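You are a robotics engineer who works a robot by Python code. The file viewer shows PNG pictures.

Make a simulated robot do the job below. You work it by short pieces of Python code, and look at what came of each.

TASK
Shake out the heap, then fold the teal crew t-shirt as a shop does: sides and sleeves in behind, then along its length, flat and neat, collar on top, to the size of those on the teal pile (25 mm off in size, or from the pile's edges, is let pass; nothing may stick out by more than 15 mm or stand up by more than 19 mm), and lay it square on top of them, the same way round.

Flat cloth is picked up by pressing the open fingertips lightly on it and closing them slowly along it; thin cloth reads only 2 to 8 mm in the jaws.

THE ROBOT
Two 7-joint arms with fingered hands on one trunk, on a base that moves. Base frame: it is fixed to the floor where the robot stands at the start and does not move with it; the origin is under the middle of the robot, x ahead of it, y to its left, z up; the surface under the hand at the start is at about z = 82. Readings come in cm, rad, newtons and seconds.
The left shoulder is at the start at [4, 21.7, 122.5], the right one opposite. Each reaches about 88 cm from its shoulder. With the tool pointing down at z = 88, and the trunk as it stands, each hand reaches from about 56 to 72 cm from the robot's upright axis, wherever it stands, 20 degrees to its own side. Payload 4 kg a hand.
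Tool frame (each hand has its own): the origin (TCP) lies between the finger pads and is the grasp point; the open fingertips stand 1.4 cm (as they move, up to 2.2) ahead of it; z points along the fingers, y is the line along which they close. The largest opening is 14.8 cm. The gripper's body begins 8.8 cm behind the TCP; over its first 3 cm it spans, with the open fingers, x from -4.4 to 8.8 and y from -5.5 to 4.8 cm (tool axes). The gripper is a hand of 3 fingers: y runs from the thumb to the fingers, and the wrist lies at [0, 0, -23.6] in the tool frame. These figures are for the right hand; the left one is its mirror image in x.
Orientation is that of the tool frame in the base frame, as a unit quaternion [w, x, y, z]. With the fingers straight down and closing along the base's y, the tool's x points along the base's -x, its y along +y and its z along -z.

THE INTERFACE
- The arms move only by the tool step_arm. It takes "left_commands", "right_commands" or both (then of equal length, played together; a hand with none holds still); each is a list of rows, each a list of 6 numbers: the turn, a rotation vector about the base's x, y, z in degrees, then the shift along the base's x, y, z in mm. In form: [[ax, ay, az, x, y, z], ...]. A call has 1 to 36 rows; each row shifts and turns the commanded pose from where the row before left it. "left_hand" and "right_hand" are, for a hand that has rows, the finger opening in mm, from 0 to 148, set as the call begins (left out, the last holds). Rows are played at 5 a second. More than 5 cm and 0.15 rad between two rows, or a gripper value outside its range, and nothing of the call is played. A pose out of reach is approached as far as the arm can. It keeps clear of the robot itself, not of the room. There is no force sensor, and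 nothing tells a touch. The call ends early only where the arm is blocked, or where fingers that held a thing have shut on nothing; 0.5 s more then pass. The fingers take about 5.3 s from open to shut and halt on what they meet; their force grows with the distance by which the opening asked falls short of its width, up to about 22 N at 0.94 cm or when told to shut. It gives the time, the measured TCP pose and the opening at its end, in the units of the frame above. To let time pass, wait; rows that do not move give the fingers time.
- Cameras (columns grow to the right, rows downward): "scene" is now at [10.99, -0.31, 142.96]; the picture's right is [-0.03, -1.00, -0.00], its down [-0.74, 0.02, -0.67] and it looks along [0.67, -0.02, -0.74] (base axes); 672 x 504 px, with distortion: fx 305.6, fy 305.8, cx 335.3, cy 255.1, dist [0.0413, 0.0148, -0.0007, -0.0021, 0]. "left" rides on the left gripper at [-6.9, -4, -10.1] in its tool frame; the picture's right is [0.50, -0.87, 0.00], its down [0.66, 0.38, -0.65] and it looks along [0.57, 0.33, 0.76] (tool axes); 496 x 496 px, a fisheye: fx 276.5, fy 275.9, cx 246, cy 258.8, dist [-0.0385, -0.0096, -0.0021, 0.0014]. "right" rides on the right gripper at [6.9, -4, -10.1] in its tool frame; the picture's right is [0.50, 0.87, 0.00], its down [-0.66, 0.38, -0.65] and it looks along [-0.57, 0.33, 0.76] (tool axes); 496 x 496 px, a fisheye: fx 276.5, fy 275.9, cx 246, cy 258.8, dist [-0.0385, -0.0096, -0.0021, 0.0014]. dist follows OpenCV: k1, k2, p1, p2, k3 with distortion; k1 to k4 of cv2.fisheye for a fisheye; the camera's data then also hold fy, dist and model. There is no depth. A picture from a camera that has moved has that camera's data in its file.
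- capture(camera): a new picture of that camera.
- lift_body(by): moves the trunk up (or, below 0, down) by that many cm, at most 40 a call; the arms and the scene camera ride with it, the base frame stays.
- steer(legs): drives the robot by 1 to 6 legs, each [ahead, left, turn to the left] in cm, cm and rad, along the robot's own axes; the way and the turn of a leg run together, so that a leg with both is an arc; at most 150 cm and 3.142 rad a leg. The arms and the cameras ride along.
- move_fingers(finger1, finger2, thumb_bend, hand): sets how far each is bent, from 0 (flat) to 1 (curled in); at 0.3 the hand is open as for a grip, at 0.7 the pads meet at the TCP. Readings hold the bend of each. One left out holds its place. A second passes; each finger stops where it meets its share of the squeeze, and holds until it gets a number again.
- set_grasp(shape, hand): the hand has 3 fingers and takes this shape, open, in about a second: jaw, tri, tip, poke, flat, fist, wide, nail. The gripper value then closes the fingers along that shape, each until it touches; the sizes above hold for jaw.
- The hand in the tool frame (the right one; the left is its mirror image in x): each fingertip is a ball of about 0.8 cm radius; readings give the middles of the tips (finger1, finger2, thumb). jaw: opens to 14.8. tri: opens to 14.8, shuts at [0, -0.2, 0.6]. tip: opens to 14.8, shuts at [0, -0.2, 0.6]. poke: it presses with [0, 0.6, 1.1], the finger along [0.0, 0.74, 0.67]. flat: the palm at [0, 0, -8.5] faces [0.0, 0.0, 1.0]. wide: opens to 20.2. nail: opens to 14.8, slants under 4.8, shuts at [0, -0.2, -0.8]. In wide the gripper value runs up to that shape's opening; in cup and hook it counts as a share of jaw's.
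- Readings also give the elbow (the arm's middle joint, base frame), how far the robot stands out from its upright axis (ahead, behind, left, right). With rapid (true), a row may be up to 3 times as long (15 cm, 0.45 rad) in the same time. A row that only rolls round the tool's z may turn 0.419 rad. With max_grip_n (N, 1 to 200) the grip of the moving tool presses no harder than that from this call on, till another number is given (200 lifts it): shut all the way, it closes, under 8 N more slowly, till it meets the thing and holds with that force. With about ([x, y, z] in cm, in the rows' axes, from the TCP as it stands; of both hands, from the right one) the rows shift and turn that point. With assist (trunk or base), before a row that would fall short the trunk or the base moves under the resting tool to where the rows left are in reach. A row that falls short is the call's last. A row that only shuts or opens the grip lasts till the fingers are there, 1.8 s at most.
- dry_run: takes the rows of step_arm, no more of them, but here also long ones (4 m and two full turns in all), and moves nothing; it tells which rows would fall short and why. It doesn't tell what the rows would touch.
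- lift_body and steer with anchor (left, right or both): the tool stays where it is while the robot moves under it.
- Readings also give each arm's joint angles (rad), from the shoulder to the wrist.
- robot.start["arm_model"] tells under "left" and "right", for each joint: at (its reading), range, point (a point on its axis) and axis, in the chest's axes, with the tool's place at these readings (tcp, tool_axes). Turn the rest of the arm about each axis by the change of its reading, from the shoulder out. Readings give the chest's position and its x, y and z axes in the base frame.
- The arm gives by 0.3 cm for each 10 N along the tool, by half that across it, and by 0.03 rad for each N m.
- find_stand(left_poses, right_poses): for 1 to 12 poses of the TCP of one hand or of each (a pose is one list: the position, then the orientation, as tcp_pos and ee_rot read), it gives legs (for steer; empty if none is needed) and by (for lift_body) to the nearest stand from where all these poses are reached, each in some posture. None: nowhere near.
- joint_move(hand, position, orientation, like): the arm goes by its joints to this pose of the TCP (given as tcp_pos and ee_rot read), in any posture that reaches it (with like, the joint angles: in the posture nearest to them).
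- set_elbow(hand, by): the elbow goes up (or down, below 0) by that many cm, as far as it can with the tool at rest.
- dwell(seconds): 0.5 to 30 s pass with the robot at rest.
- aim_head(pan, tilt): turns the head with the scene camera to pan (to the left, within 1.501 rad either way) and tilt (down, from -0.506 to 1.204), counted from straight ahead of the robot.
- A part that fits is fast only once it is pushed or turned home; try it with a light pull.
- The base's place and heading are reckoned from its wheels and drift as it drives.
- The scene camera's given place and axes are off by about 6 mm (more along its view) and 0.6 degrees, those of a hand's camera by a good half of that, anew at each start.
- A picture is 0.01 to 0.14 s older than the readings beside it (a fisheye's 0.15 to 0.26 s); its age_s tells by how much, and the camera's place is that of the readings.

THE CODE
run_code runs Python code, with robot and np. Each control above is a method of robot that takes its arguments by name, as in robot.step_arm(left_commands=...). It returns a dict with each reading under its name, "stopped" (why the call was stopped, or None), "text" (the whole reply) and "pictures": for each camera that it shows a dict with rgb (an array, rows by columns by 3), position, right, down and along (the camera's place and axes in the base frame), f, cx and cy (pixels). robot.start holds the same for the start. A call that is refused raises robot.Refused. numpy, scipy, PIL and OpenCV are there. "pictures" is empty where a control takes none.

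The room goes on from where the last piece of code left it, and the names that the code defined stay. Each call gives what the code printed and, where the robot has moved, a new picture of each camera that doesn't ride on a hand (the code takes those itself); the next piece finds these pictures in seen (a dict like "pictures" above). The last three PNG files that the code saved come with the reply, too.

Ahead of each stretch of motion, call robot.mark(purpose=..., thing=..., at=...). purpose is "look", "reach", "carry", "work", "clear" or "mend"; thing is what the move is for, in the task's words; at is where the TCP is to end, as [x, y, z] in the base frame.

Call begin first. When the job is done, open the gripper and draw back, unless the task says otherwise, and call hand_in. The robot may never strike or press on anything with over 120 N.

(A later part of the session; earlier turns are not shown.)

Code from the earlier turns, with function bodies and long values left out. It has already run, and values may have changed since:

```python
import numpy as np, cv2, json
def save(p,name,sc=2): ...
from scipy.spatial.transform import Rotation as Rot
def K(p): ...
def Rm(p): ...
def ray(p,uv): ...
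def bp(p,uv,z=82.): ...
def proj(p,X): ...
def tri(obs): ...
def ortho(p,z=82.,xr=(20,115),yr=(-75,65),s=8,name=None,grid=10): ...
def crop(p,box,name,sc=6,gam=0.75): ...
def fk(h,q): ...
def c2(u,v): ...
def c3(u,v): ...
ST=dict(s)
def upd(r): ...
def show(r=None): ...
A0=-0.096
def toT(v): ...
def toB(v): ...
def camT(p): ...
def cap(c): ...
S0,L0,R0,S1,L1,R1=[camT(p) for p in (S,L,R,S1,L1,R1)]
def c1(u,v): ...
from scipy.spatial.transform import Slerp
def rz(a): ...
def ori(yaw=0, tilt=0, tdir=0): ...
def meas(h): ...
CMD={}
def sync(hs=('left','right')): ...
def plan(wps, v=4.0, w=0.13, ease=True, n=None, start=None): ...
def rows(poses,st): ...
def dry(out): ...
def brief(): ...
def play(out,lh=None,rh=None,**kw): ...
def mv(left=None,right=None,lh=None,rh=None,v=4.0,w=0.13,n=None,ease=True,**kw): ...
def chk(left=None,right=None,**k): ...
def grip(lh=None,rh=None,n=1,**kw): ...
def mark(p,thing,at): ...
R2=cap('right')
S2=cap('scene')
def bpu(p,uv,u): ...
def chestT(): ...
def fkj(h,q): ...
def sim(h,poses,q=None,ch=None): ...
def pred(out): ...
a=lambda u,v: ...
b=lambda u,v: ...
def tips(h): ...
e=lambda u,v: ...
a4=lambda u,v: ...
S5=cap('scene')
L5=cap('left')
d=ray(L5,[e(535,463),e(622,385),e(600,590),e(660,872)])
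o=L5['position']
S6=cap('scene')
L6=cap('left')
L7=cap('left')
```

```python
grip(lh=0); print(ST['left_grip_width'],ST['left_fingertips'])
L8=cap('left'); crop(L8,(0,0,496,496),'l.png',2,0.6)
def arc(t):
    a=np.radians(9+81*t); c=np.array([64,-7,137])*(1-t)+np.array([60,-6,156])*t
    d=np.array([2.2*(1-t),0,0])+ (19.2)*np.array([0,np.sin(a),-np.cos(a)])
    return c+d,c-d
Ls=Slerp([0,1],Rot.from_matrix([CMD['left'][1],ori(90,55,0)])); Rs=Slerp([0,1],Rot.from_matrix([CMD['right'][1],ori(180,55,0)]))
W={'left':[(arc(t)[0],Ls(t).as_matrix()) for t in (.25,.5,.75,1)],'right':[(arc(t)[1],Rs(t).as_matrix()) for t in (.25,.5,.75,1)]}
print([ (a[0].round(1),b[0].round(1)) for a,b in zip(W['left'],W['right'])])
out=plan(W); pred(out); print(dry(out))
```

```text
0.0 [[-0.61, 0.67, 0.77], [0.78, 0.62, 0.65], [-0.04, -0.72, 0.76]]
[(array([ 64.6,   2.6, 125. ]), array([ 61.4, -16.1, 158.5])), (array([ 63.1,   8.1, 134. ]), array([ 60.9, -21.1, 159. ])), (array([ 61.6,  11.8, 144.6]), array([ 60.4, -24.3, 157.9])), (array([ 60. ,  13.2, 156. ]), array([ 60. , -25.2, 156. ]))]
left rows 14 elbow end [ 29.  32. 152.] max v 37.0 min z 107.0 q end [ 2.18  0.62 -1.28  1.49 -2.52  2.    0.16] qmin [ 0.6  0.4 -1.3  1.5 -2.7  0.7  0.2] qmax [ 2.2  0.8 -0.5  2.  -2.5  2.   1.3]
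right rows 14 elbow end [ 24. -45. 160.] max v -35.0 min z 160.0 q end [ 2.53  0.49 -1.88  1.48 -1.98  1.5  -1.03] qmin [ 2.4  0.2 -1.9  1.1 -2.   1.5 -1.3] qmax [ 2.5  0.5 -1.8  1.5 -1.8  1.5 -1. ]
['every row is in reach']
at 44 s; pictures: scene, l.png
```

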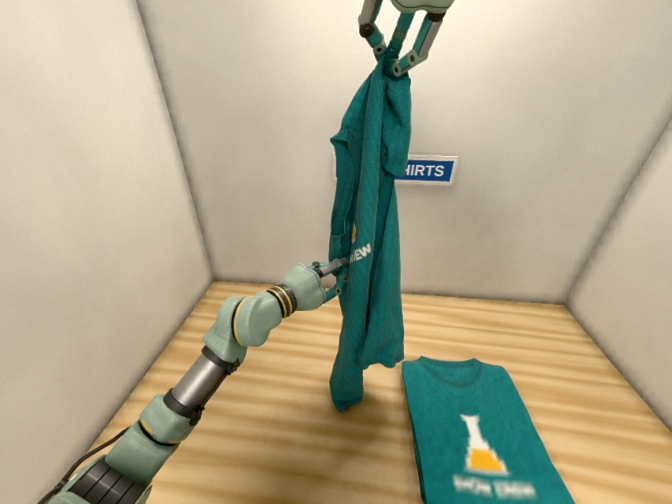

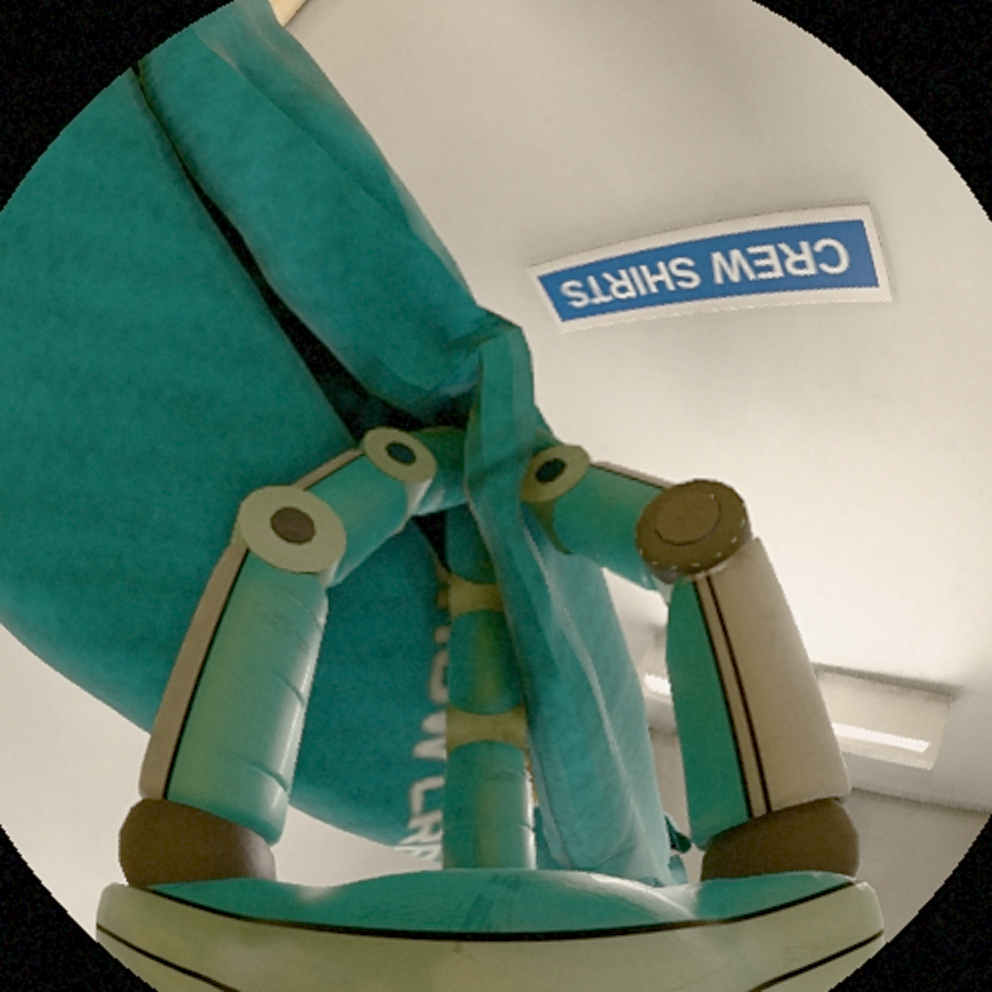

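```python
mark('work','teal t-shirt (spread and shake out)',(60,13.2,156))
play(out); brief()
robot.dwell(seconds=1.0)
S7=cap('scene'); crop(S7,(130,0,590,420),'s.png',2.6,0.65)
L9=cap('left'); crop(L9,(0,0,496,496),'l.png',2,0.6); R9=cap('right'); crop(R9,(0,0,496,496),'r.png',2,0.6)
```

```text
left tcp [ 59.86  13.09 156.15] err [-0.14 -0.11  0.15] z-axis [ 0.82  0.   -0.58] w 0.0 elbow [ 29.  32. 152.] q [2.203, 0.625, -1.285, 1.501, -2.51, 2.014, 0.164]
right tcp [ 59.84 -25.27 156.18] err [-0.16 -0.07  0.18] z-axis [ 0.82 -0.01 -0.58] w 0.0 elbow [ 23. -46. 160.] q [2.552, 0.494, -1.878, 1.484, -1.97, 1.524, -1.035]
base [-0.1 -9.1] 0.001 chest z 133.01 t 47.5 stopped None
at 49 s; pictures: scene, s.png, l.png, r.png
```

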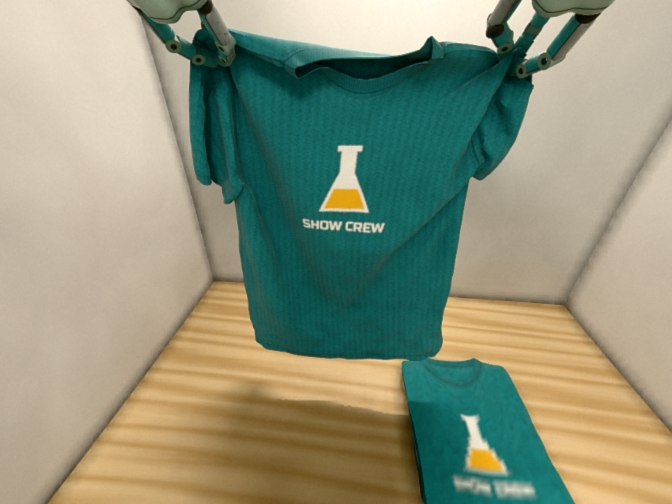

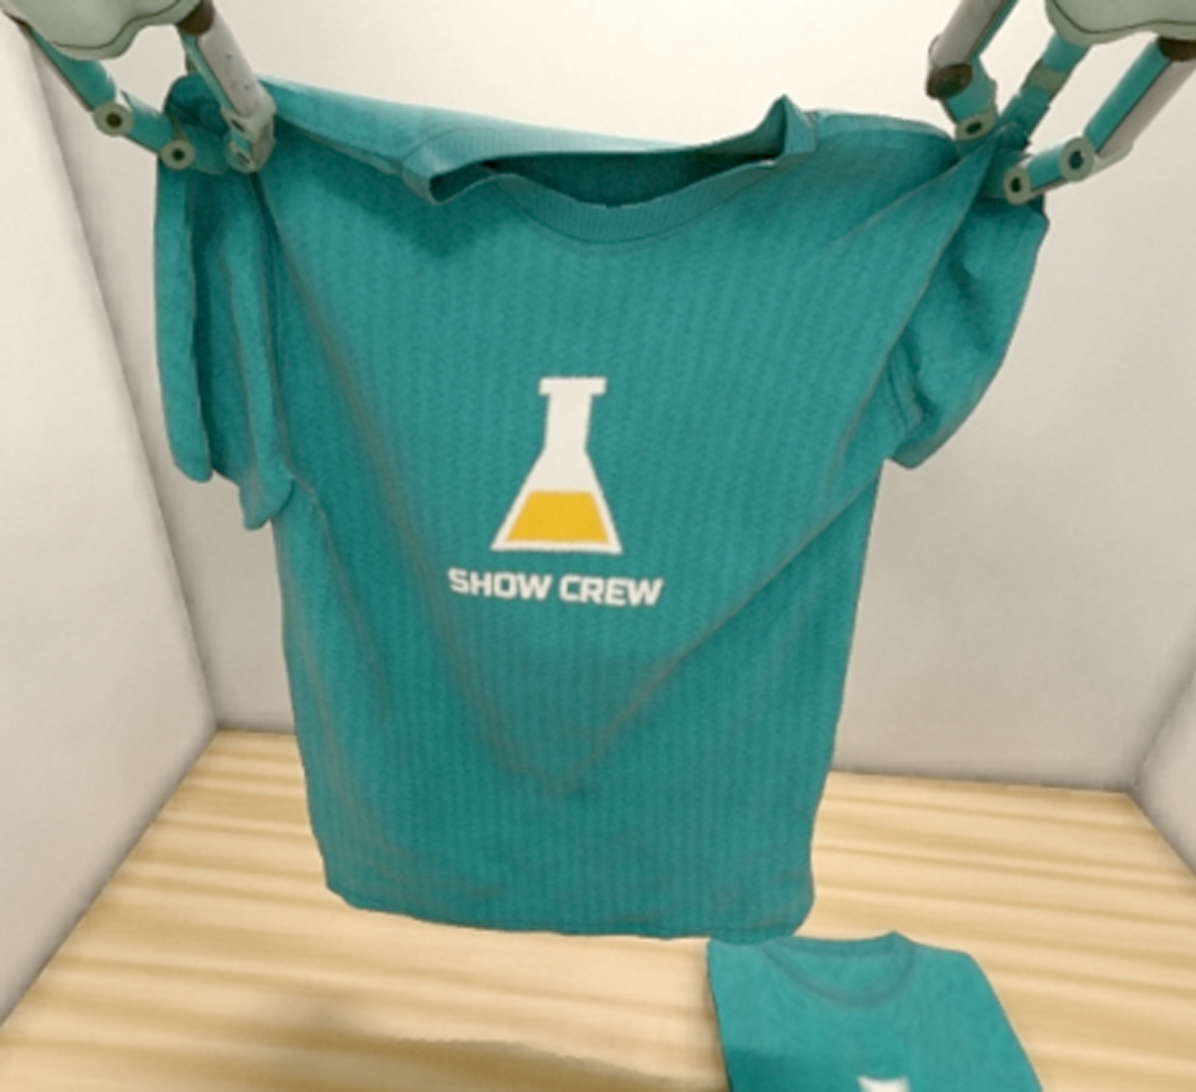

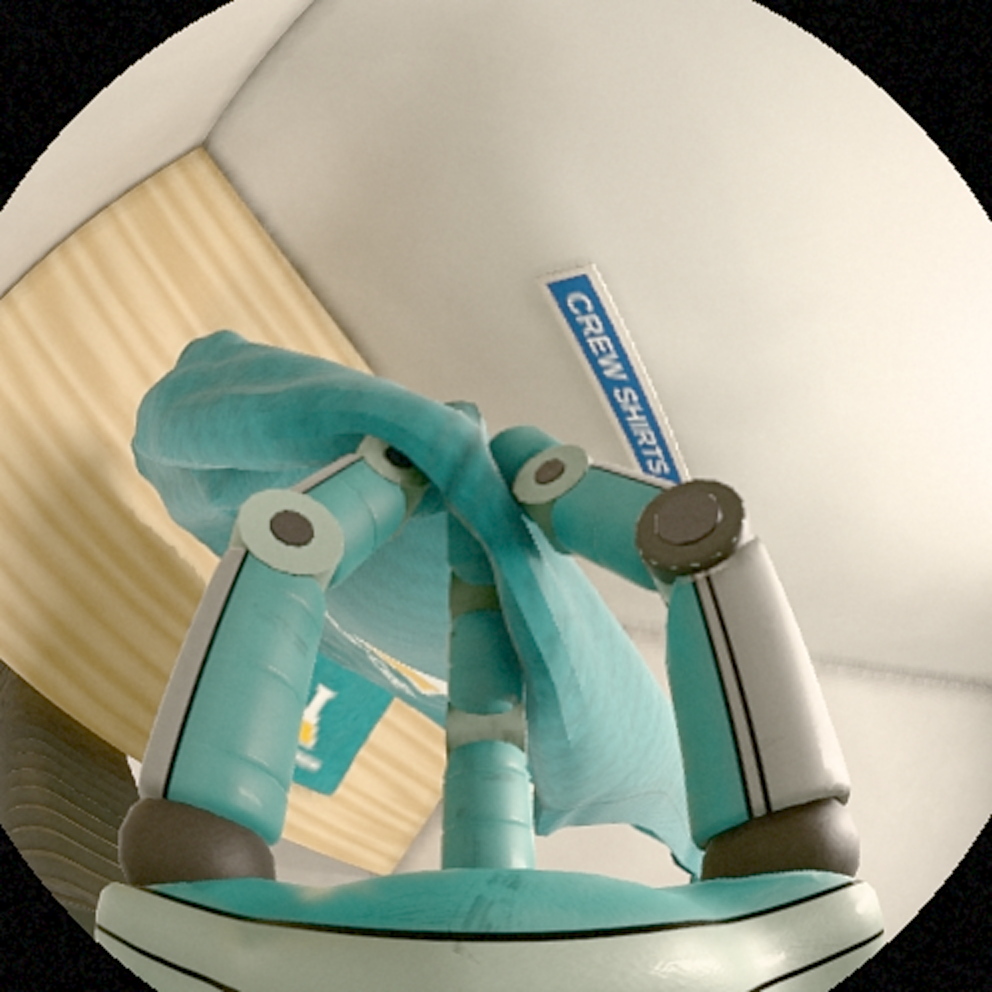

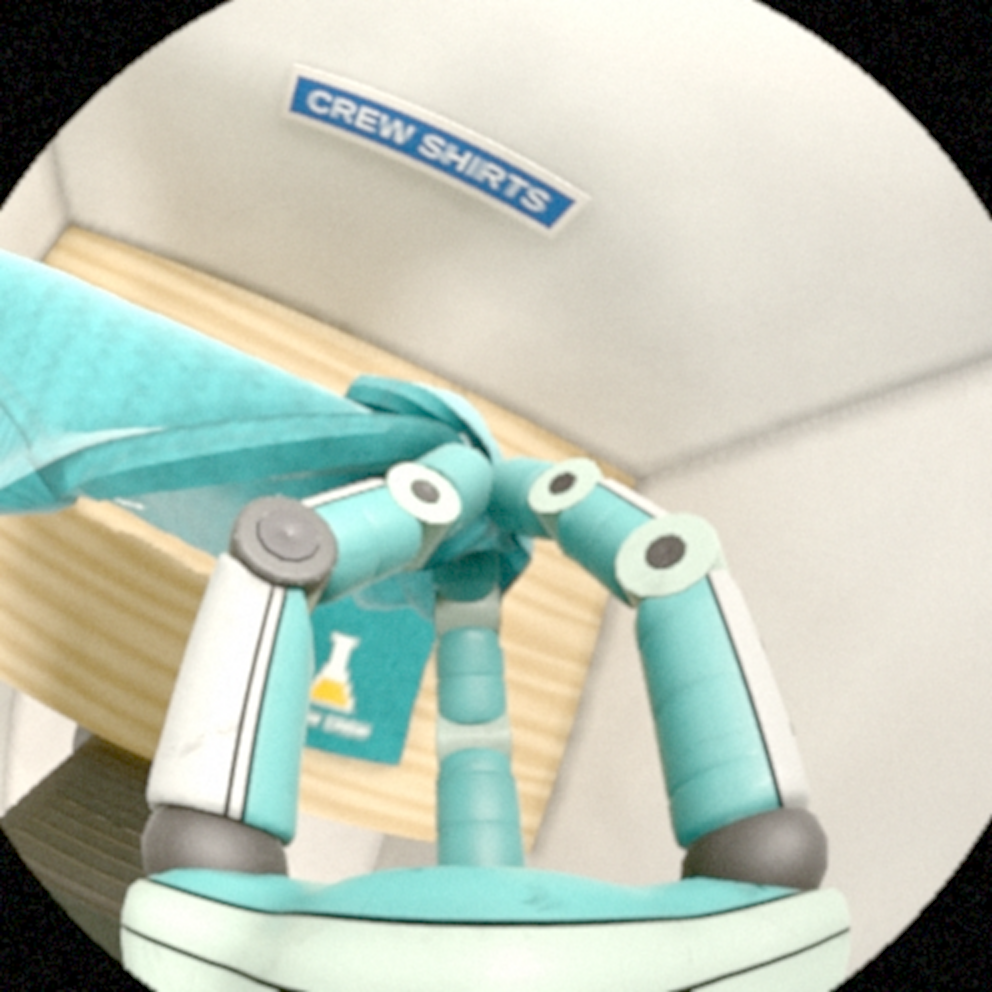

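```python
f=lambda u,v:(130+u/2.6,v/2.6)
print(tips('left').round(1),tips('right').round(1))
print((proj(S7,tips('left'))-[130,0])*2.6,(proj(S7,tips('right'))-[130,0])*2.6)
pts={'hemL':f(328,887),'hemR':f(813,915),'hemC':f(570,930),'pitL':f(273,522),'pitR':f(884,462),'neckR':f(786,95),'neckL':f(435,204),'flaskTop':f(573,377),'flaskBot':f(557,552),'txtL':f(448,585),'txtR':f(663,592),'cuffL':f(195,480),'cuffL2':f(255,528)}
for u in (60,62):
    for k,v in pts.items(): print(u,k,bpu(S7,[np.array(v)+[-1.2,6]],u)[0].round(1))
ortho(S1,86.8,xr=(35,78),yr=(-55,-15),s=20,name='o.png',grid=5);
```

```text
[[ 60.1  13.7 155.1]
 [ 60.   12.3 155.3]
 [ 60.9  13.1 156.3]] [[ 60.5 -25.7 156. ]
 [ 59.6 -25.4 154.6]
 [ 60.3 -24.6 155.8]]
[[210.57633918 178.0796167 ]
 [235.15231919 175.1597837 ]
 [223.19859    150.64756691]] [[997.98749319 154.39248201]
 [987.3754981  189.81452994]
 [973.27875869 159.92821411]]
60 hemL [60.  15.5 99.8]
60 hemR [ 60.  -26.9 101.1]
60 hemC [60.  -6.4 96.5]
60 pitL [ 60.   14.3 135. ]
60 pitR [ 60.  -24.  140.4]
60 neckR [ 60.  -15.3 157.9]
60 neckL [ 60.    2.  153.5]
60 flaskTop [ 60.   -5.5 144.9]
60 flaskBot [ 60.   -4.7 133.8]
60 txtL [ 60.    2.8 130.9]
60 txtR [ 60.  -11.8 131.2]
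60 cuffL [ 60.   19.  137.7]
60 cuffL2 [ 60.   15.7 134.5]
62 hemL [62.  16.5 97.4]
62 hemR [ 62.  -27.6  98.8]
62 hemC [62.  -6.3 94. ]
62 pitL [ 62.   15.3 134.2]
62 pitR [ 62.  -24.6 139.8]
62 neckR [ 62.  -15.6 158. ]
62 neckL [ 62.    2.5 153.4]
62 flaskTop [ 62.   -5.4 144.5]
62 flaskBot [ 62.   -4.5 132.8]
62 txtL [ 62.    3.2 129.9]
62 txtR [ 62.  -12.  130.1]
62 cuffL [ 62.   20.2 137. ]
62 cuffL2 [ 62.   16.7 133.6]
at 49 s; pictures: o.png
```

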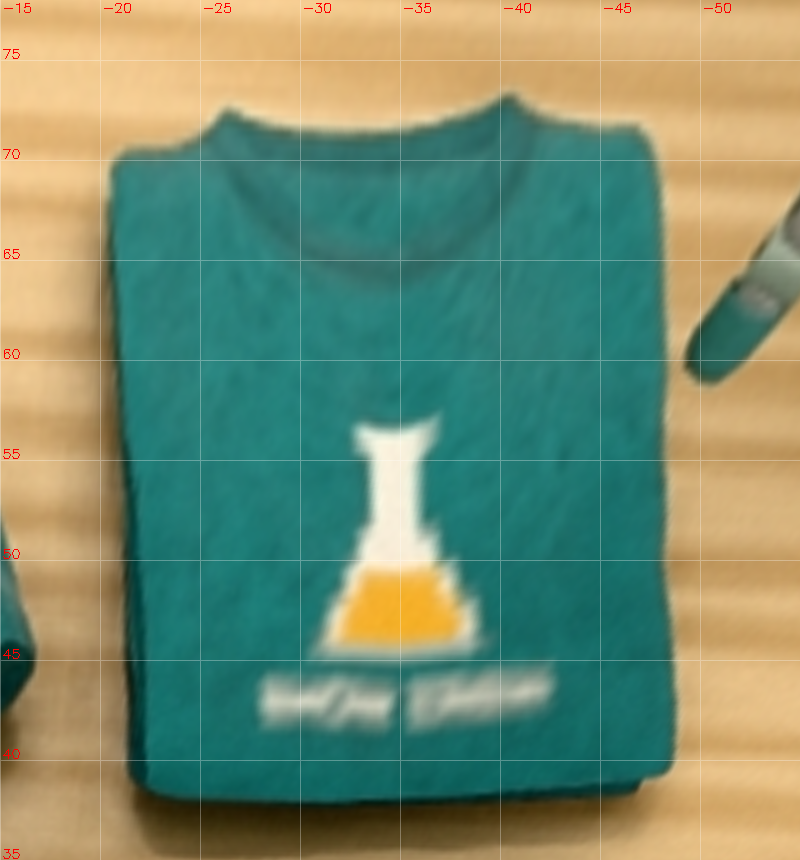

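```python
mark('work','teal t-shirt (shake out)',(60,13.6,156))
pl,Rl=CMD['left']; pr,Rr_=CMD['right']
offs=[(1,4),(3,9),(3,9),(-2,-1),(-2,-1),(3,9),(3,9),(-2,-1),(-2,-1),(0,0),(0,0)]
out={'left':[(pl+[a,0.4,b],Rl) for a,b in offs],'right':[(pr+[a,-0.4,b],Rr_) for a,b in offs]}
print(dry(out)); play(out,rapid=True); brief()
robot.dwell(seconds=1.5)
S8=cap('scene'); crop(S8,(130,0,590,420),'s.png',2.4,0.65)
# trunk outline from earlier hand pictures
def clos(p,uv,ax):
    d=ray(p,uv)[0]; o=np.array(p['position'])-[ax[0],ax[1],0]; t=-(o[:2]@d[:2])/(d[:2]@d[:2]); X=o+t*d
    return X.round(1),np.hypot(*X[:2]).round(1),np.degrees(np.arctan2(X[1],X[0])).round()
ax=(-0.1,-9.1)
for nm,p,uvs in [('R1',R1,[(456,128),(480,144),(356,15)]),('L1',L1,[(453,199),(470,216),(352,243),(372,290)]),('R2',R2,[(375,58),(440,66),(470,73)]),('L9',L9,[(3,330),(20,352)]),('R9',R9,[(45,368),(10,400)])]:
    print(nm,[clos(p,uv,ax) for uv in uvs])
```

```text
['every row is in reach']
left tcp [ 59.99  13.59 156.1 ] err [-0.01 -0.01  0.1 ] z-axis [ 0.82  0.   -0.58] w 0.0 elbow [ 29.  32. 152.] q [2.206, 0.632, -1.292, 1.496, -2.505, 2.005, 0.154]
right tcp [ 59.91 -25.58 156.14] err [-0.09  0.02  0.14] z-axis [ 0.81 -0.   -0.58] w 0.0 elbow [ 23. -46. 160.] q [2.555, 0.497, -1.888, 1.482, -1.962, 1.513, -1.038]
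base [-0.1 -9.1] 0.001 chest z 132.95 t 54.4 stopped None
R1 [(array([21. ,  9.5, 70.3]), np.float64(23.0), np.float64(24.0)), (array([21.4,  9.5, 79.5]), np.float64(23.4), np.float64(24.0)), (array([ -5.4, -11.7,  14.1]), np.float64(12.9), np.float64(-115.0))]
L1 [(array([ 12.9, -17.6,  69. ]), np.float64(21.8), np.float64(-54.0)), (array([ 13. , -17.7,  78. ]), np.float64(21.9), np.float64(-54.0)), (array([-1.1, 16.2, 53.2]), np.float64(16.2), np.float64(94.0)), (array([-1.1, 16.4, 75.3]), np.float64(16.4), np.float64(94.0))]
R2 [(array([17.1, 15.4, 56.5]), np.float64(23.0), np.float64(42.0)), (array([16.9, 15.4, 77. ]), np.float64(22.9), np.float64(42.0)), (array([16.8, 15.4, 83.1]), np.float64(22.8), np.float64(43.0))]
L9 [(array([-3.6, 13.3, -4.1]), np.float64(13.8), np.float64(105.0)), (array([-0.3,  0.6, 17.1]), np.float64(0.7), np.float64(118.0))]
R9 [(array([11.9, 17.6, 46.8]), np.float64(21.2), np.float64(56.0)), (array([11.3, 17.2, 92. ]), np.float64(20.6), np.float64(57.0))]
at 57 s; pictures: scene, s.png
```

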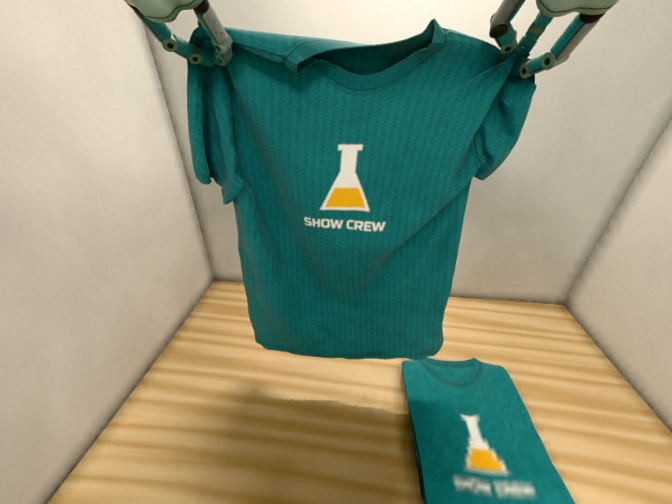

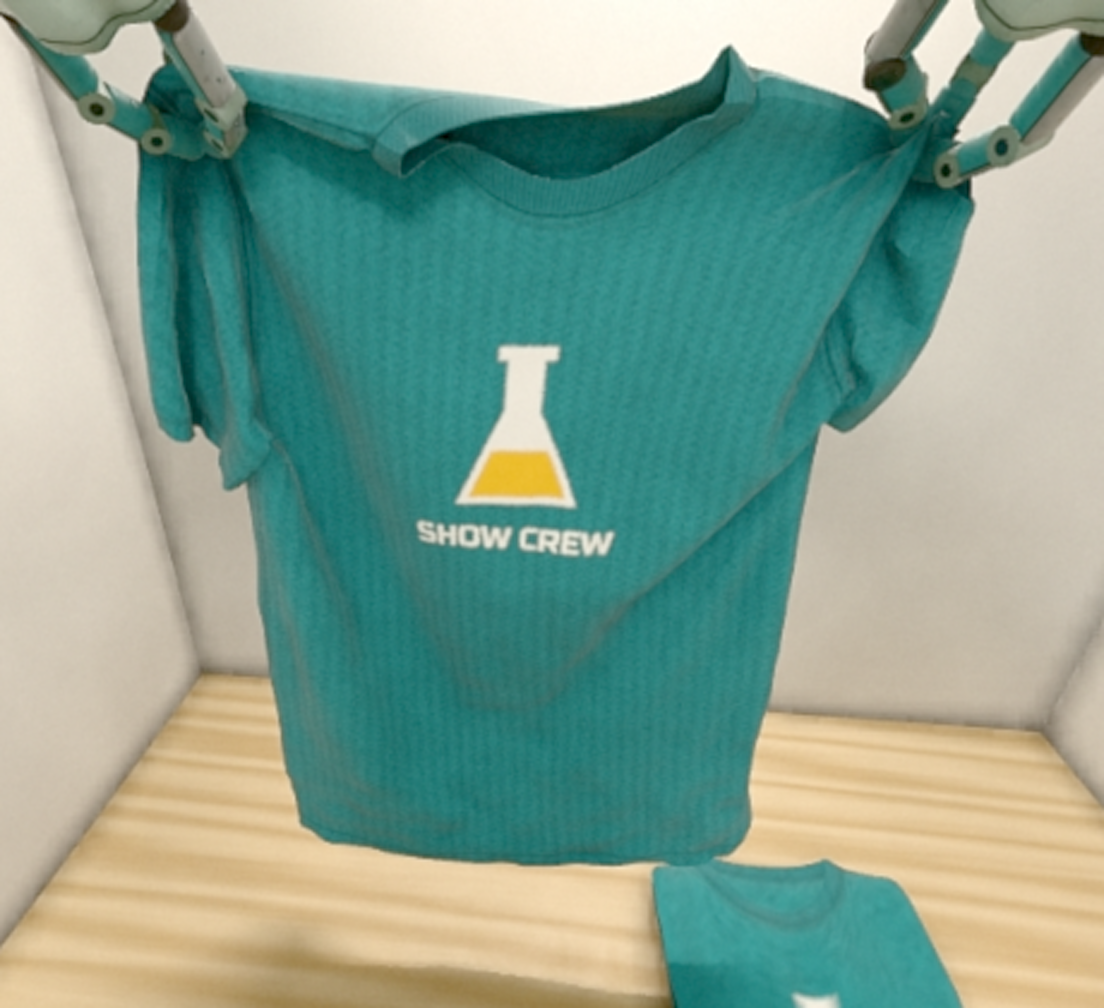

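```python
def baseT():
    b=ST['robot x, y, heading']; p=toT([b[0],b[1],0]); return np.array([p[0],p[1],np.degrees(b[2]-A0),ST['chest position'][2]])
def xf(pose,bfrom,bto):
    # the same robot-relative pose, carried from stand bfrom to stand bto
    Rr=rz(bto[2]-bfrom[2]); o0=np.array([bfrom[0],bfrom[1],bfrom[3]]); o1=np.array([bto[0],bto[1],bto[3]])
    return Rr@(np.array(pose[0],float)-o0)+o1, Rr@pose[1]
def chest_at(b):
    c,C=chestT(); return xf((c,C),baseT(),b)
def simseq(h,seq,q=None,verbose=True):
    # seq: list of (pose, stand); interpolated finely
    q=np.array(ST[h+'_joint angles']) if q is None else q
    p0,b0=CMD[h],baseT(); rel=[]
    for pose,b in seq:
        b=np.array(b,float); pose=(np.array(pose[0],float),pose[1]); sl=Slerp([0,1],Rot.from_matrix([p0[1],pose[1]])); E=[];Qs=[];er=0
        ride=np.linalg.norm(xf(p0,b0,b)[0]-pose[0])<0.5
        for t in np.linspace(0,1,13)[1:]:
            bb=b0+(b-b0)*t; pp=xf(p0,b0,bb) if ride else (p0[0]+(pose[0]-p0[0])*t,sl(t).as_matrix())
            q,e,r_=sim(h,[pp],q,chest_at(bb))[0]; E.append(e); Qs.append(q); er=max(er,r_)
        E=np.array(E); rel.append(xf(pose,b,baseT()))
        if verbose: print(h,pose[0].round(0),b.round(0),'elbow',E[-1].round(0),'maxv %.0f'%E[:,1].max(),'q',q.round(2),'err %.1f'%er)
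        p0,b0=pose,b
    return rel
B0=baseT(); B1=np.array([-0.5,-4,52,B0[3]]); B2=np.array([1,-5,0,B0[3]]); B3=B2-[0,0,0,12]
AL=(np.array([37,41,152.]),ori(180,55,90)); AR=(np.array([75.8,41,152.]),ori(255,75,55))
sl=[(xf(AL,B1,B0),B0),(AL,B1),(((37,45,143),ori(180,55,90)),B1),(((37,17,116),ori(170,20,60)),B1),(((37,17,116),ori(170,20,60)),B2),(((37,17,116),ori(170,20,60)),B3),(((37,-16,86),ori(165,5,0)),B3)]
sr=[(xf(AR,B1,B0),B0),(AR,B1),(((75.8,45,143),ori(255,75,55)),B1),(((75.8,17,116),ori(255,65,35)),B1),(((75.8,17,116),ori(255,65,35)),B2),(((75.8,17,116),ori(255,65,35)),B3),(((75.8,-16,86),ori(255,35,15)),B3)]
rl=simseq('left',sl); rr=simseq('right',sr)
print(robot.dry_run(left_commands=rows(rl,CMD['left']),right_commands=rows(rr,CMD['right']))['text'])
```

```text
left [ 58. -11. 152.] [ -0.  -9.   0. 133.] elbow [ 29.  -1. 156.] maxv 30 q [ 2.31 -0.29 -1.71  0.75 -2.75  2.41  0.52] err 0.0
left [ 37.  41. 152.] [ -0.  -4.  52. 133.] elbow [ 11.  25. 156.] maxv 25 q [ 2.31 -0.29 -1.71  0.75 -2.75  2.41  0.52] err 0.0
left [ 37.  45. 143.] [ -0.  -4.  52. 133.] elbow [ 10.  31. 152.] maxv 31 q [ 2.14 -0.15 -1.7   1.06 -2.84  2.39  0.76] err 0.0
left [ 37.  17. 116.] [ -0.  -4.  52. 133.] elbow [ 16.  32. 133.] maxv 33 q [ 1.55 -0.28 -1.38  1.65 -2.87  2.48  1.36] err 0.0
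left [ 37.  17. 116.] [  1.  -5.   0. 133.] elbow [ 35.  37. 133.] maxv 37 q [ 1.54  0.68 -1.31  2.43 -2.87  2.91  1.78] err 0.0
left [ 37.  17. 116.] [  1.  -5.   0. 121.] elbow [ 34.  37. 131.] maxv 37 q [ 1.89  0.67 -1.27  2.28 -2.64  3.01  1.6 ] err 0.0
left [ 37. -16.  86.] [  1.  -5.   0. 121.] elbow [ 35.  11. 101.] maxv 35 q [ 0.97 -0.09 -1.33  1.77 -3.24  2.53  1.95] err 0.0
right [ 82. -41. 152.] [ -0.  -9.   0. 133.] elbow [ 34. -46. 148.] maxv -46 q [ 2.05  0.51 -1.74  0.74 -1.82  0.74 -1.83] err 0.0
right [ 76.  41. 152.] [ -0.  -4.  52. 133.] elbow [ 49.   0. 148.] maxv 0 q [ 2.05  0.51 -1.74  0.74 -1.82  0.74 -1.83] err 0.0
right [ 76.  45. 143.] [ -0.  -4.  52. 133.] elbow [ 50.   2. 144.] maxv 2 q [ 1.91  0.49 -1.78  0.79 -1.97  0.58 -1.56] err 0.0
right [ 76.  17. 116.] [ -0.  -4.  52. 133.] elbow [ 55. -21. 135.] maxv -1 q [ 1.78  1.18 -2.09  1.84 -3.12  1.02 -0.89] err 0.0
right [ 76.  17. 116.] [  1.  -5.   0. 133.] elbow [ 40. -15. 133.] maxv -15 q [ 1.6  -0.25 -2.03  0.74 -2.34  0.38 -1.2 ] err 0.0
right [ 76.  17. 116.] [  1.  -5.   0. 121.] elbow [ 39. -15. 128.] maxv -15 q [ 1.82 -0.24 -2.    0.76 -1.89  0.47 -1.57] err 0.0
right [ 76. -16.  86.] [  1.  -5.   0. 121.] elbow [ 41. -31. 119.] maxv -18 q [ 1.56  0.19 -2.29  0.93 -1.68  0.54 -2.07] err 0.0
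right hand would fall short: row 4, 5, 6 (row 4: joint 5 at its end (1 is at the shoulder); short by 12.3 cm and 0.14 rad; another posture of the arm reaches the last pose; with assist the robot looks for a place from which the rows are in reach)
left fingertips at the last pose, as now bent (base frame): [[33.0, -23.9, 97.3], [34.3, -24.3, 97.5], [34.0, -22.8, 97.4]]
right fingertips at the last pose, as now bent (base frame): [[73.1, -27.1, 98.0], [72.4, -28.4, 97.2], [72.1, -26.8, 97.3]]
at 57 s; pictures: scene
```

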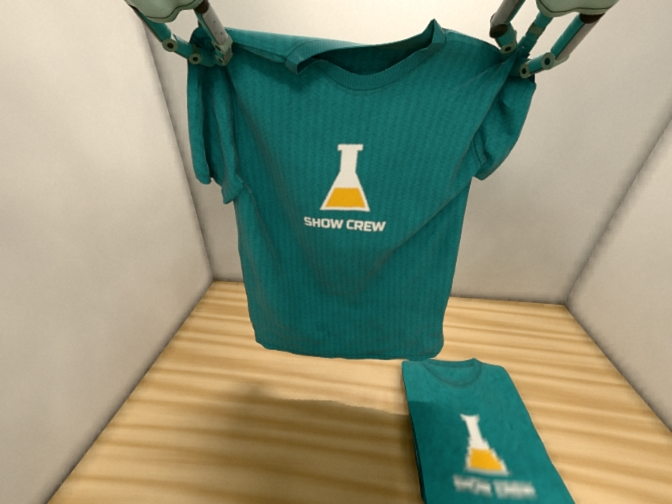

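```python
def relseq(h,seq,sub=3):
    p0,b0=CMD[h],baseT(); rel=[]; B=baseT()
    for pose,b in seq:
        b=np.array(b,float); pose=(np.array(pose[0],float),pose[1]); sl=Slerp([0,1],Rot.from_matrix([p0[1],pose[1]]))
        ride=np.linalg.norm(xf(p0,b0,b)[0]-pose[0])<0.5
        if not ride:
            for t in np.linspace(0,1,sub+1)[1:]:
                rel.append(xf((p0[0]+(pose[0]-p0[0])*t,sl(t).as_matrix()),b0+(b-b0)*t,B))
        p0,b0=pose,b
    return rel
def dseq(h,seq,sub=2):
    return robot.dry_run(**{h+'_commands':rows(relseq(h,seq,sub),CMD[h])})['text'].split('\n')[0][:170]
UL,UR=36.5,75.3
B1=np.array([-0.5,-1,44,B0[3]]); B2=np.array([0.5,-5,0,B0[3]]); B3=B2-[0,0,0,10]
AR=(np.array([UR,41,152.]),ori(250,75,50))
for vs in (12,15):
  for tl,td in [(55,40),(60,50),(65,45),(50,30),(70,55),(60,30)]:
    M=((UR,vs,vs+99),ori(250,tl,td))
    sr=[(xf(AR,B1,B0),B0),(AR,B1),(((UR,45,143),ori(250,75,50)),B1),(M,B1),(M,B2),(M,B3),(((UR,-16,86),ori(250,35,15)),B3)]
    print(vs,tl,td,dseq('right',sr))
AL=(np.array([UL,41,152.]),ori(175,55,80))
for vs in (12,15):
  for tl,td in [(20,60),(20,0),(35,20),(0,0)]:
    M=((UL,vs,vs+99),ori(165,tl,td))
    sl=[(xf(AL,B1,B0),B0),(AL,B1),(((UL,45,143),ori(175,55,80)),B1),(M,B1),(M,B2),(M,B3),(((UL,-16,86),ori(160,8,-30)),B3)]
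    print(vs,tl,td,dseq('left',sl))
```

```text
12 55 40 every row is in reach
12 60 50 every row is in reach
12 65 45 every row is in reach
12 50 30 every row is in reach
12 70 55 every row is in reach
12 60 30 right hand would fall short: row 6, 7, 8 (row 6: joint 5 at its end (1 is at the shoulder); short by 15.7 cm and 0.157 rad; another posture of the arm reaches the last po
15 55 40 every row is in reach
15 60 50 every row is in reach
15 65 45 every row is in reach
15 50 30 every row is in reach
15 70 55 every row is in reach
15 60 30 right hand would fall short: row 6, 7, 8 (row 6: joint 5 at its end (1 is at the shoulder); short by 9.9 cm and 0.105 rad; another posture of the arm reaches the last pos
12 20 60 every row is in reach
12 20 0 left hand would fall short: row 8, 9, 10 (row 8: joint 4 at its end (1 is at the shoulder); short by 6.2 cm and 0.14 rad; another posture of the arm reaches the last pose
12 35 20 left hand would fall short: row 8, 9, 10, 11 (row 8: joint 4 at its end (1 is at the shoulder); short by 11.3 cm and 0.244 rad; another posture of the arm reaches the las
12 0 0 every row is in reach
15 20 60 every row is in reach
15 20 0 left hand would fall short: row 8, 9 (row 8: joint 4 at its end (1 is at the shoulder); short by 6.7 cm and 0.157 rad; another posture of the arm reaches the last pose; w
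15 35 20 left hand would fall short: row 8, 9, 10, 11 (row 8: joint 4 at its end (1 is at the shoulder); short by 13.8 cm and 0.297 rad; another posture of the arm reaches the las
15 0 0 every row is in reach
at 57 s; pictures: scene
```

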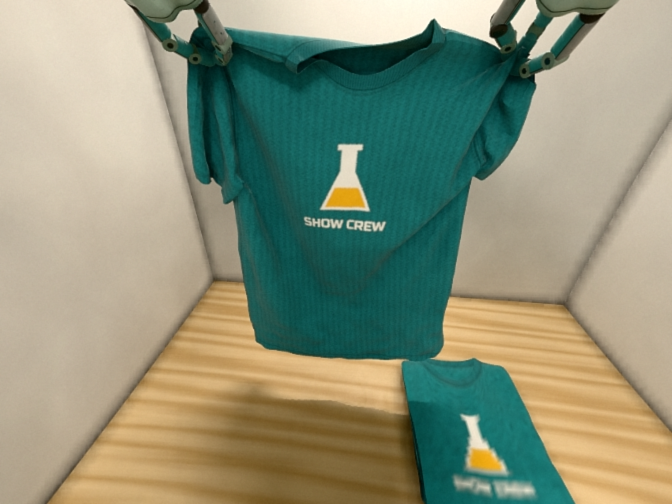

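```python
def goto(u,v,th,**kw):
    b=baseT(); d=rz(-b[2])[:2,:2]@(np.array([u,v])-b[:2]); D=np.radians(th-b[2])
    w=rz(-np.degrees(D)/2)[:2,:2]@d*((D/2)/np.sin(D/2) if abs(D)>1e-4 else 1)
    old={h:CMD[h] for h in CMD}
    r=upd(robot.steer(legs=[[float(w[0]),float(w[1]),float(D)]],**kw)); sync()
    if r['stopped']: print('!!',r['text'])
    return r
def trunk(by,**kw):
    r=upd(robot.lift_body(by=float(by),**kw)); sync()
    if r['stopped']: print('!!',r['text'])
    return r
B0=baseT(); B1=np.array([-0.8,-1,44,B0[3]]); B1l=B1-[0,0,0,8]; B2=np.array([0.3,-5,0,B1l[3]])
AL=(np.array([UL,40,153.]),ori(175,55,80)); AR=(np.array([UR,40,153.]),ori(250,75,50))
ML=((UL,12,111),ori(165,18,60)); MR=((UR,12,111),ori(250,58,45))
sl=[(xf(AL,B1,B0),B0),(AL,B1),(xf(AL,B1,B1l),B1l),(((UL,45,144),ori(175,55,80)),B1l),(ML,B1l),(ML,B2),(((UL,-16,86),ori(160,5,0)),B2)]
sr=[(xf(AR,B1,B0),B0),(AR,B1),(xf(AR,B1,B1l),B1l),(((UR,45,144),ori(250,78,48)),B1l),(MR,B1l),(MR,B2),(((UR,-16,86),ori(250,38,15)),B2)]
simseq('left',sl); simseq('right',sr); a_,b_=dseq('left',sl),dseq('right',sr); print(a_,b_)
if 'every' in a_ and 'every' in b_:
    mark('carry','teal t-shirt (to lay it out face down)',AL[0])
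    mv(left=[xf(AL,B1,B0)],right=[xf(AR,B1,B0)],v=3); brief()
    goto(*B1[:3]); brief()
    S9=cap('scene'); L10=cap('left'); R10=cap('right'); save(L10,'l.png'); save(R10,'r.png')
```

```text
left [ 55.  -6. 153.] [ -0.  -9.   0. 133.] elbow [ 29.   8. 159.] maxv 31 q [ 2.38 -0.04 -1.67  1.17 -2.76  2.52  0.68] err 0.0
left [ 36.  40. 153.] [ -1.  -1.  44. 133.] elbow [  8.  32. 159.] maxv 32 q [ 2.38 -0.04 -1.67  1.17 -2.76  2.52  0.68] err 0.0
left [ 36.  40. 145.] [ -1.  -1.  44. 125.] elbow [  8.  32. 151.] maxv 32 q [ 2.38 -0.04 -1.67  1.17 -2.76  2.52  0.68] err 0.0
left [ 36.  45. 144.] [ -1.  -1.  44. 125.] elbow [  8.  35. 150.] maxv 35 q [ 2.31  0.03 -1.66  1.18 -2.79  2.44  0.68] err 0.0
left [ 36.  12. 111.] [ -1.  -1.  44. 125.] elbow [ 21.  30. 127.] maxv 36 q [ 1.62 -0.33 -1.34  1.67 -2.84  2.62  1.39] err 0.0
left [ 36.  12. 111.] [  0.  -5.   0. 125.] elbow [ 37.  32. 127.] maxv 33 q [ 1.6   0.52 -1.27  2.34 -2.82  2.98  1.72] err 0.0
left [ 36. -16.  86.] [  0.  -5.   0. 125.] elbow [ 33.  11. 102.] maxv 30 q [ 0.88 -0.08 -1.34  1.71 -3.28  2.43  1.85] err 0.0
right [ 83. -32. 153.] [ -0.  -9.   0. 133.] elbow [ 35. -41. 149.] maxv -41 q [ 2.05  0.37 -1.74  0.71 -1.88  0.76 -1.72] err 0.0
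right [ 75.  40. 153.] [ -1.  -1.  44. 133.] elbow [ 47.   1. 149.] maxv 1 q [ 2.05  0.37 -1.74  0.71 -1.88  0.76 -1.72] err 0.0
right [ 75.  40. 145.] [ -1.  -1.  44. 125.] elbow [ 47.   1. 141.] maxv 1 q [ 2.05  0.37 -1.74  0.71 -1.88  0.76 -1.72] err 0.0
right [ 75.  45. 144.] [ -1.  -1.  44. 125.] elbow [ 43.   8. 139.] maxv 8 q [ 1.97  0.16 -1.69  0.39 -1.84  0.67 -1.84] err 0.0
right [ 75.  12. 111.] [ -1.  -1.  44. 125.] elbow [ 51. -27. 131.] maxv 2 q [ 2.04  1.19 -2.25  1.78 -2.52  0.62 -1.04] err 0.0
right [ 75.  12. 111.] [  0.  -5.   0. 125.] elbow [ 40. -20. 128.] maxv -20 q [ 1.69 -0.1  -1.99  0.78 -1.34  0.41 -2.04] err 0.0
right [ 75. -16.  86.] [  0.  -5.   0. 125.] elbow [ 41. -29. 121.] maxv -22 q [ 1.52  0.11 -2.5   0.87 -1.6   0.32 -1.79] err 0.0
every row is in reach every row is in reach
left tcp [ 55.24  -5.74 153.09] err [-0.01 -0.23  0.09] z-axis [ 0.66  0.48 -0.58] w 0.0 elbow [ 27.   8. 162.] q [2.492, -0.056, -1.834, 1.189, -2.421, 2.299, 0.86]
right tcp [ 83.17 -32.59 153.13] err [-0.03 -0.15  0.13] z-axis [ 0.96  0.09 -0.27] w 0.0 elbow [ 35. -42. 150.] q [2.079, 0.389, -1.756, 0.771, -1.922, 0.78, -1.663]
base [-0.1 -9.1] 0.001 chest z 132.95 t 60.0 stopped None
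left tcp [ 37.7   38.97 153.12] err [0. 0. 0.] z-axis [ 0.16  0.8  -0.58] w 0.0 elbow [  8.  30. 162.] q [2.492, -0.058, -1.834, 1.187, -2.419, 2.297, 0.859]
right tcp [ 76.51  38.17 153.08] err [0. 0. 0.] z-axis [ 0.64  0.72 -0.26] w 0.0 elbow [ 47.  -1. 150.] q [2.077, 0.389, -1.756, 0.768, -1.922, 0.78, -1.665]
base [-1.  -0.4] 0.742 chest z 132.94 t 63.0 stopped None
at 64 s; pictures: scene, l.png, r.png
```

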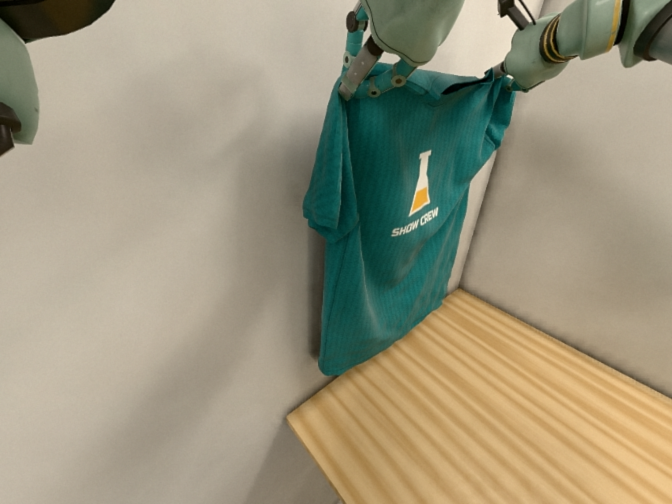

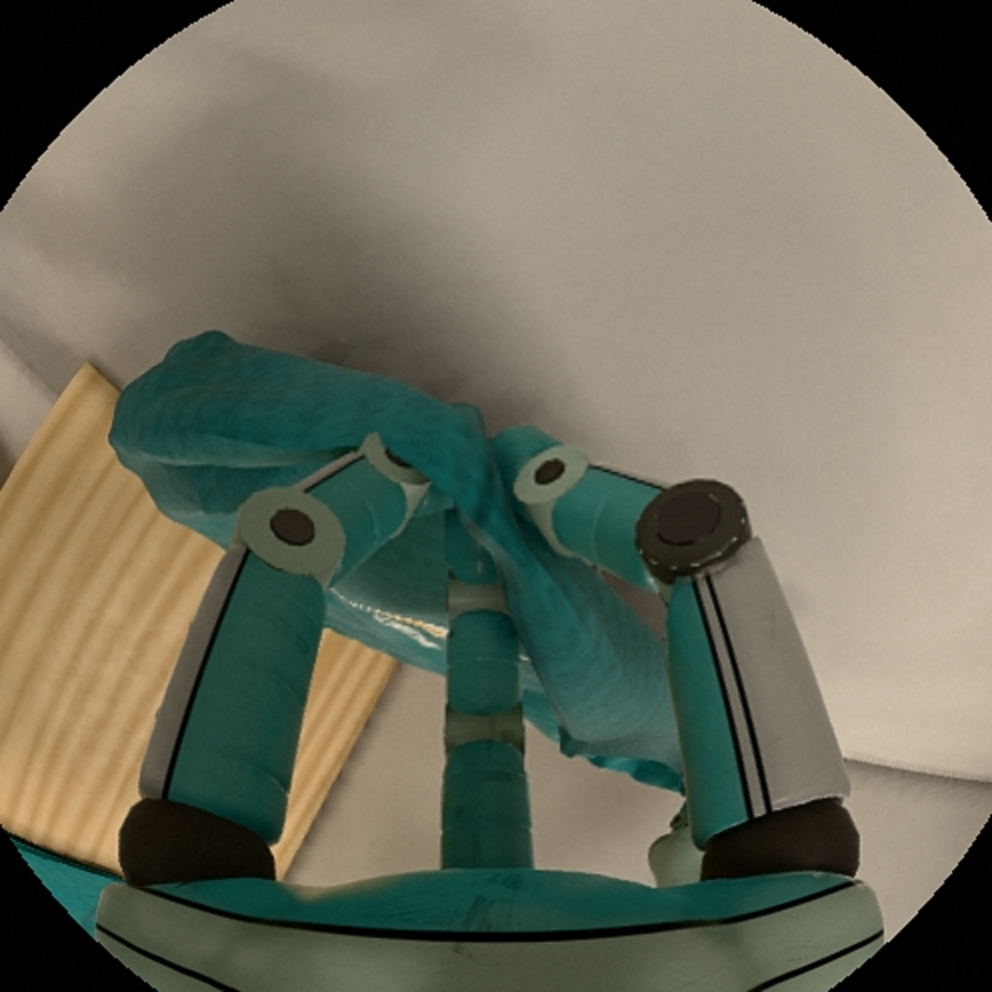

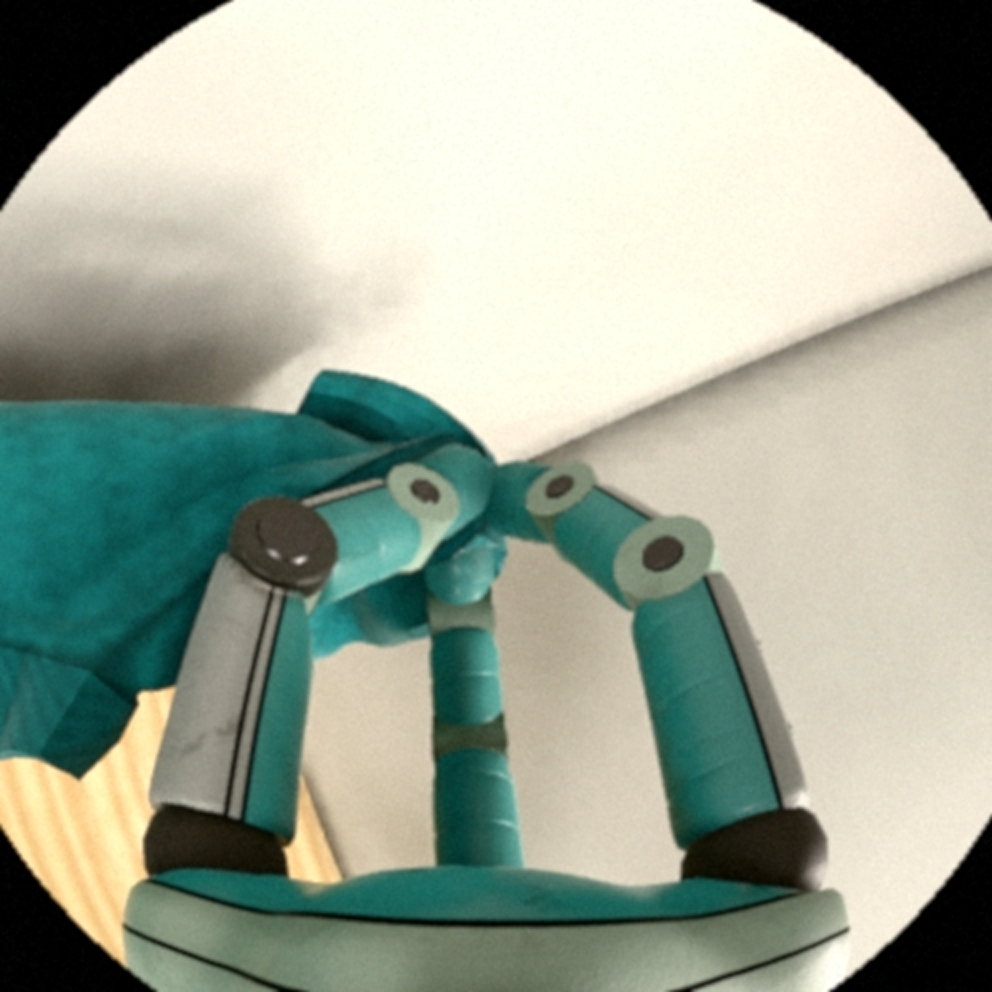

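```python
S9=cap('scene')
crop(S9,(270,260,500,440),'s.png',5,0.65)
print(bp(S9,[[287,417],[460,287.5],[345,503],[671,399]],82).round(1))
print(bp(S2,[[213,281],[566,304],[48,503]],82).round(1))
print(tri([(S9,[287,417]),(L10,[43,181])]))
def bpv(p,uv,v):
    d=ray(p,uv); o=np.array(p['position']); t=(v-o[1])/d[:,1]; return o+d*t[:,None]
for v in (38,40,42): print(v,bpv(S9,[[330,377],[380,355],[440,305]],v).round(1).tolist())
print(proj(S9,tips('left')),proj(S9,tips('right')))
```

```text
[[ 27.8  48.8  82. ]
 [107.2  47.1  82. ]
 [ 27.   27.   82. ]
 [104.3  -9.9  82. ]]
[[106.4  50.7  82. ]
 [106.3 -81.9  82. ]
 [ 35.5  49.6  82. ]]
(array([27.02595683, 46.62519059, 85.59439926]), [0.25, 0.25])
38 [[32.8, 38.0, 103.5], [48.3, 38.0, 97.6], [73.5, 38.0, 98.5]]
40 [[34.4, 40.0, 99.9], [51.0, 40.0, 93.7], [77.9, 40.0, 94.6]]
42 [[36.1, 42.0, 96.4], [53.7, 42.0, 89.8], [82.3, 42.0, 90.8]]
[[346.42516471  99.28789515]
 [355.49278225  98.33937408]
 [346.00121795  88.08788841]] [[503.05048888  76.42208451]
 [501.48364892  86.94049659]
 [496.63908926  80.02605013]]
at 67 s; pictures: s.png
```

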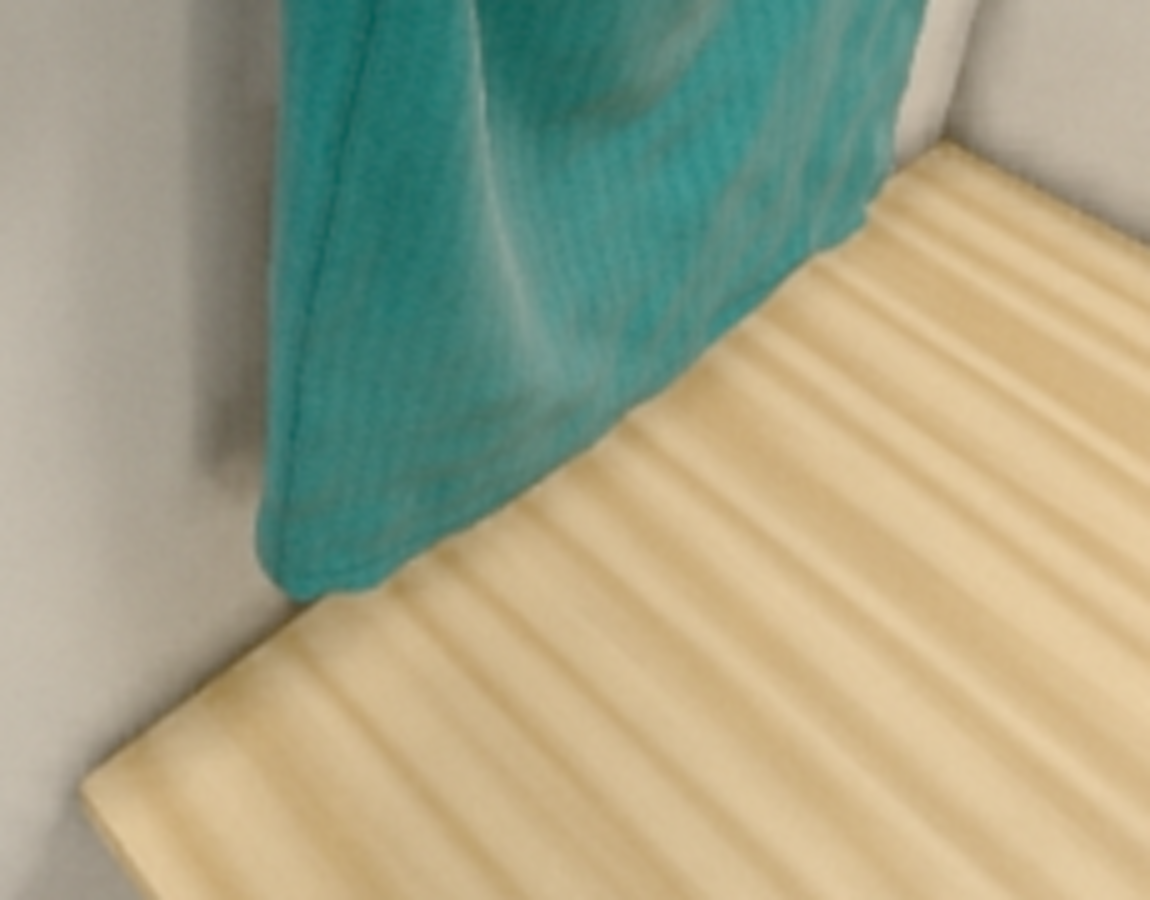

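```python
bo=baseT()
def od(p,Rr): 
    o=np.array([bo[0],bo[1],0]); return rz(-2)@(np.array(p,float)-o)+o, rz(-2)@Rr
mark('work','teal t-shirt (lay out face down)',(UL,12,113))
trunk(-7)
Wl=[od((UL,45,145.5),ori(175,55,80))]; Wr=[od((UR+.3,45,145.5),ori(250,78,48))]
path=[(42,142.3,.05),(35.5,137,.25),(24,125.5,.62),(12,114,1)]
sL=Slerp([0,1],Rot.from_matrix([ori(175,55,80),ori(165,18,60)])); sR=Slerp([0,1],Rot.from_matrix([ori(250,78,48),ori(250,58,45)]))
mv(left=Wl,right=Wr,v=2); brief()
robot.dwell(seconds=1.0)
Sa=cap('scene'); crop(Sa,(250,100,530,440),'a.png',3.2,0.65)
Wl=[od((UL,v,z),sL(t).as_matrix()) for v,z,t in path]; Wr=[od((UR+.3,v,z),sR(t).as_matrix()) for v,z,t in path]
pred(plan({'left':Wl,'right':Wr})); print(chk(left=Wl,right=Wr))
```

```text
left tcp [ 38.05  43.78 145.42] err [-0.01  0.12 -0.08] z-axis [ 0.17  0.8  -0.57] w 0.0 elbow [  7.  32. 153.] q [2.435, 0.003, -1.845, 1.182, -2.449, 2.22, 0.855]
right tcp [ 77.29  42.39 145.4 ] err [ 0.15  0.1  -0.1 ] z-axis [ 0.68  0.7  -0.21] w 0.0 elbow [ 45.   5. 141.] q [2.004, 0.227, -1.726, 0.506, -1.911, 0.693, -1.731]
base [-1.  -0.4] 0.742 chest z 126.0 t 70.6 stopped None
left rows 14 elbow end [ 21.  30. 135.] max v 33.0 min z 135.0 q end [ 1.81 -0.31 -1.43  1.65 -2.41  2.27  1.66] qmin [ 1.8 -0.3 -1.8  1.2 -2.4  2.2  0.9] qmax [ 2.4 -0.  -1.4  1.6 -2.4  2.3  1.7]
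right rows 14 elbow end [ 50. -29. 131.] max v 3.0 min z 131.0 q end [ 1.99  1.24 -2.1   1.79 -2.44  0.71 -1.22] qmin [ 2.   0.3 -2.1  0.6 -2.4  0.7 -1.6] qmax [ 2.1  1.2 -1.8  1.8 -2.   0.8 -1.1]
['every row is in reach']
at 73 s; pictures: scene, a.png
```

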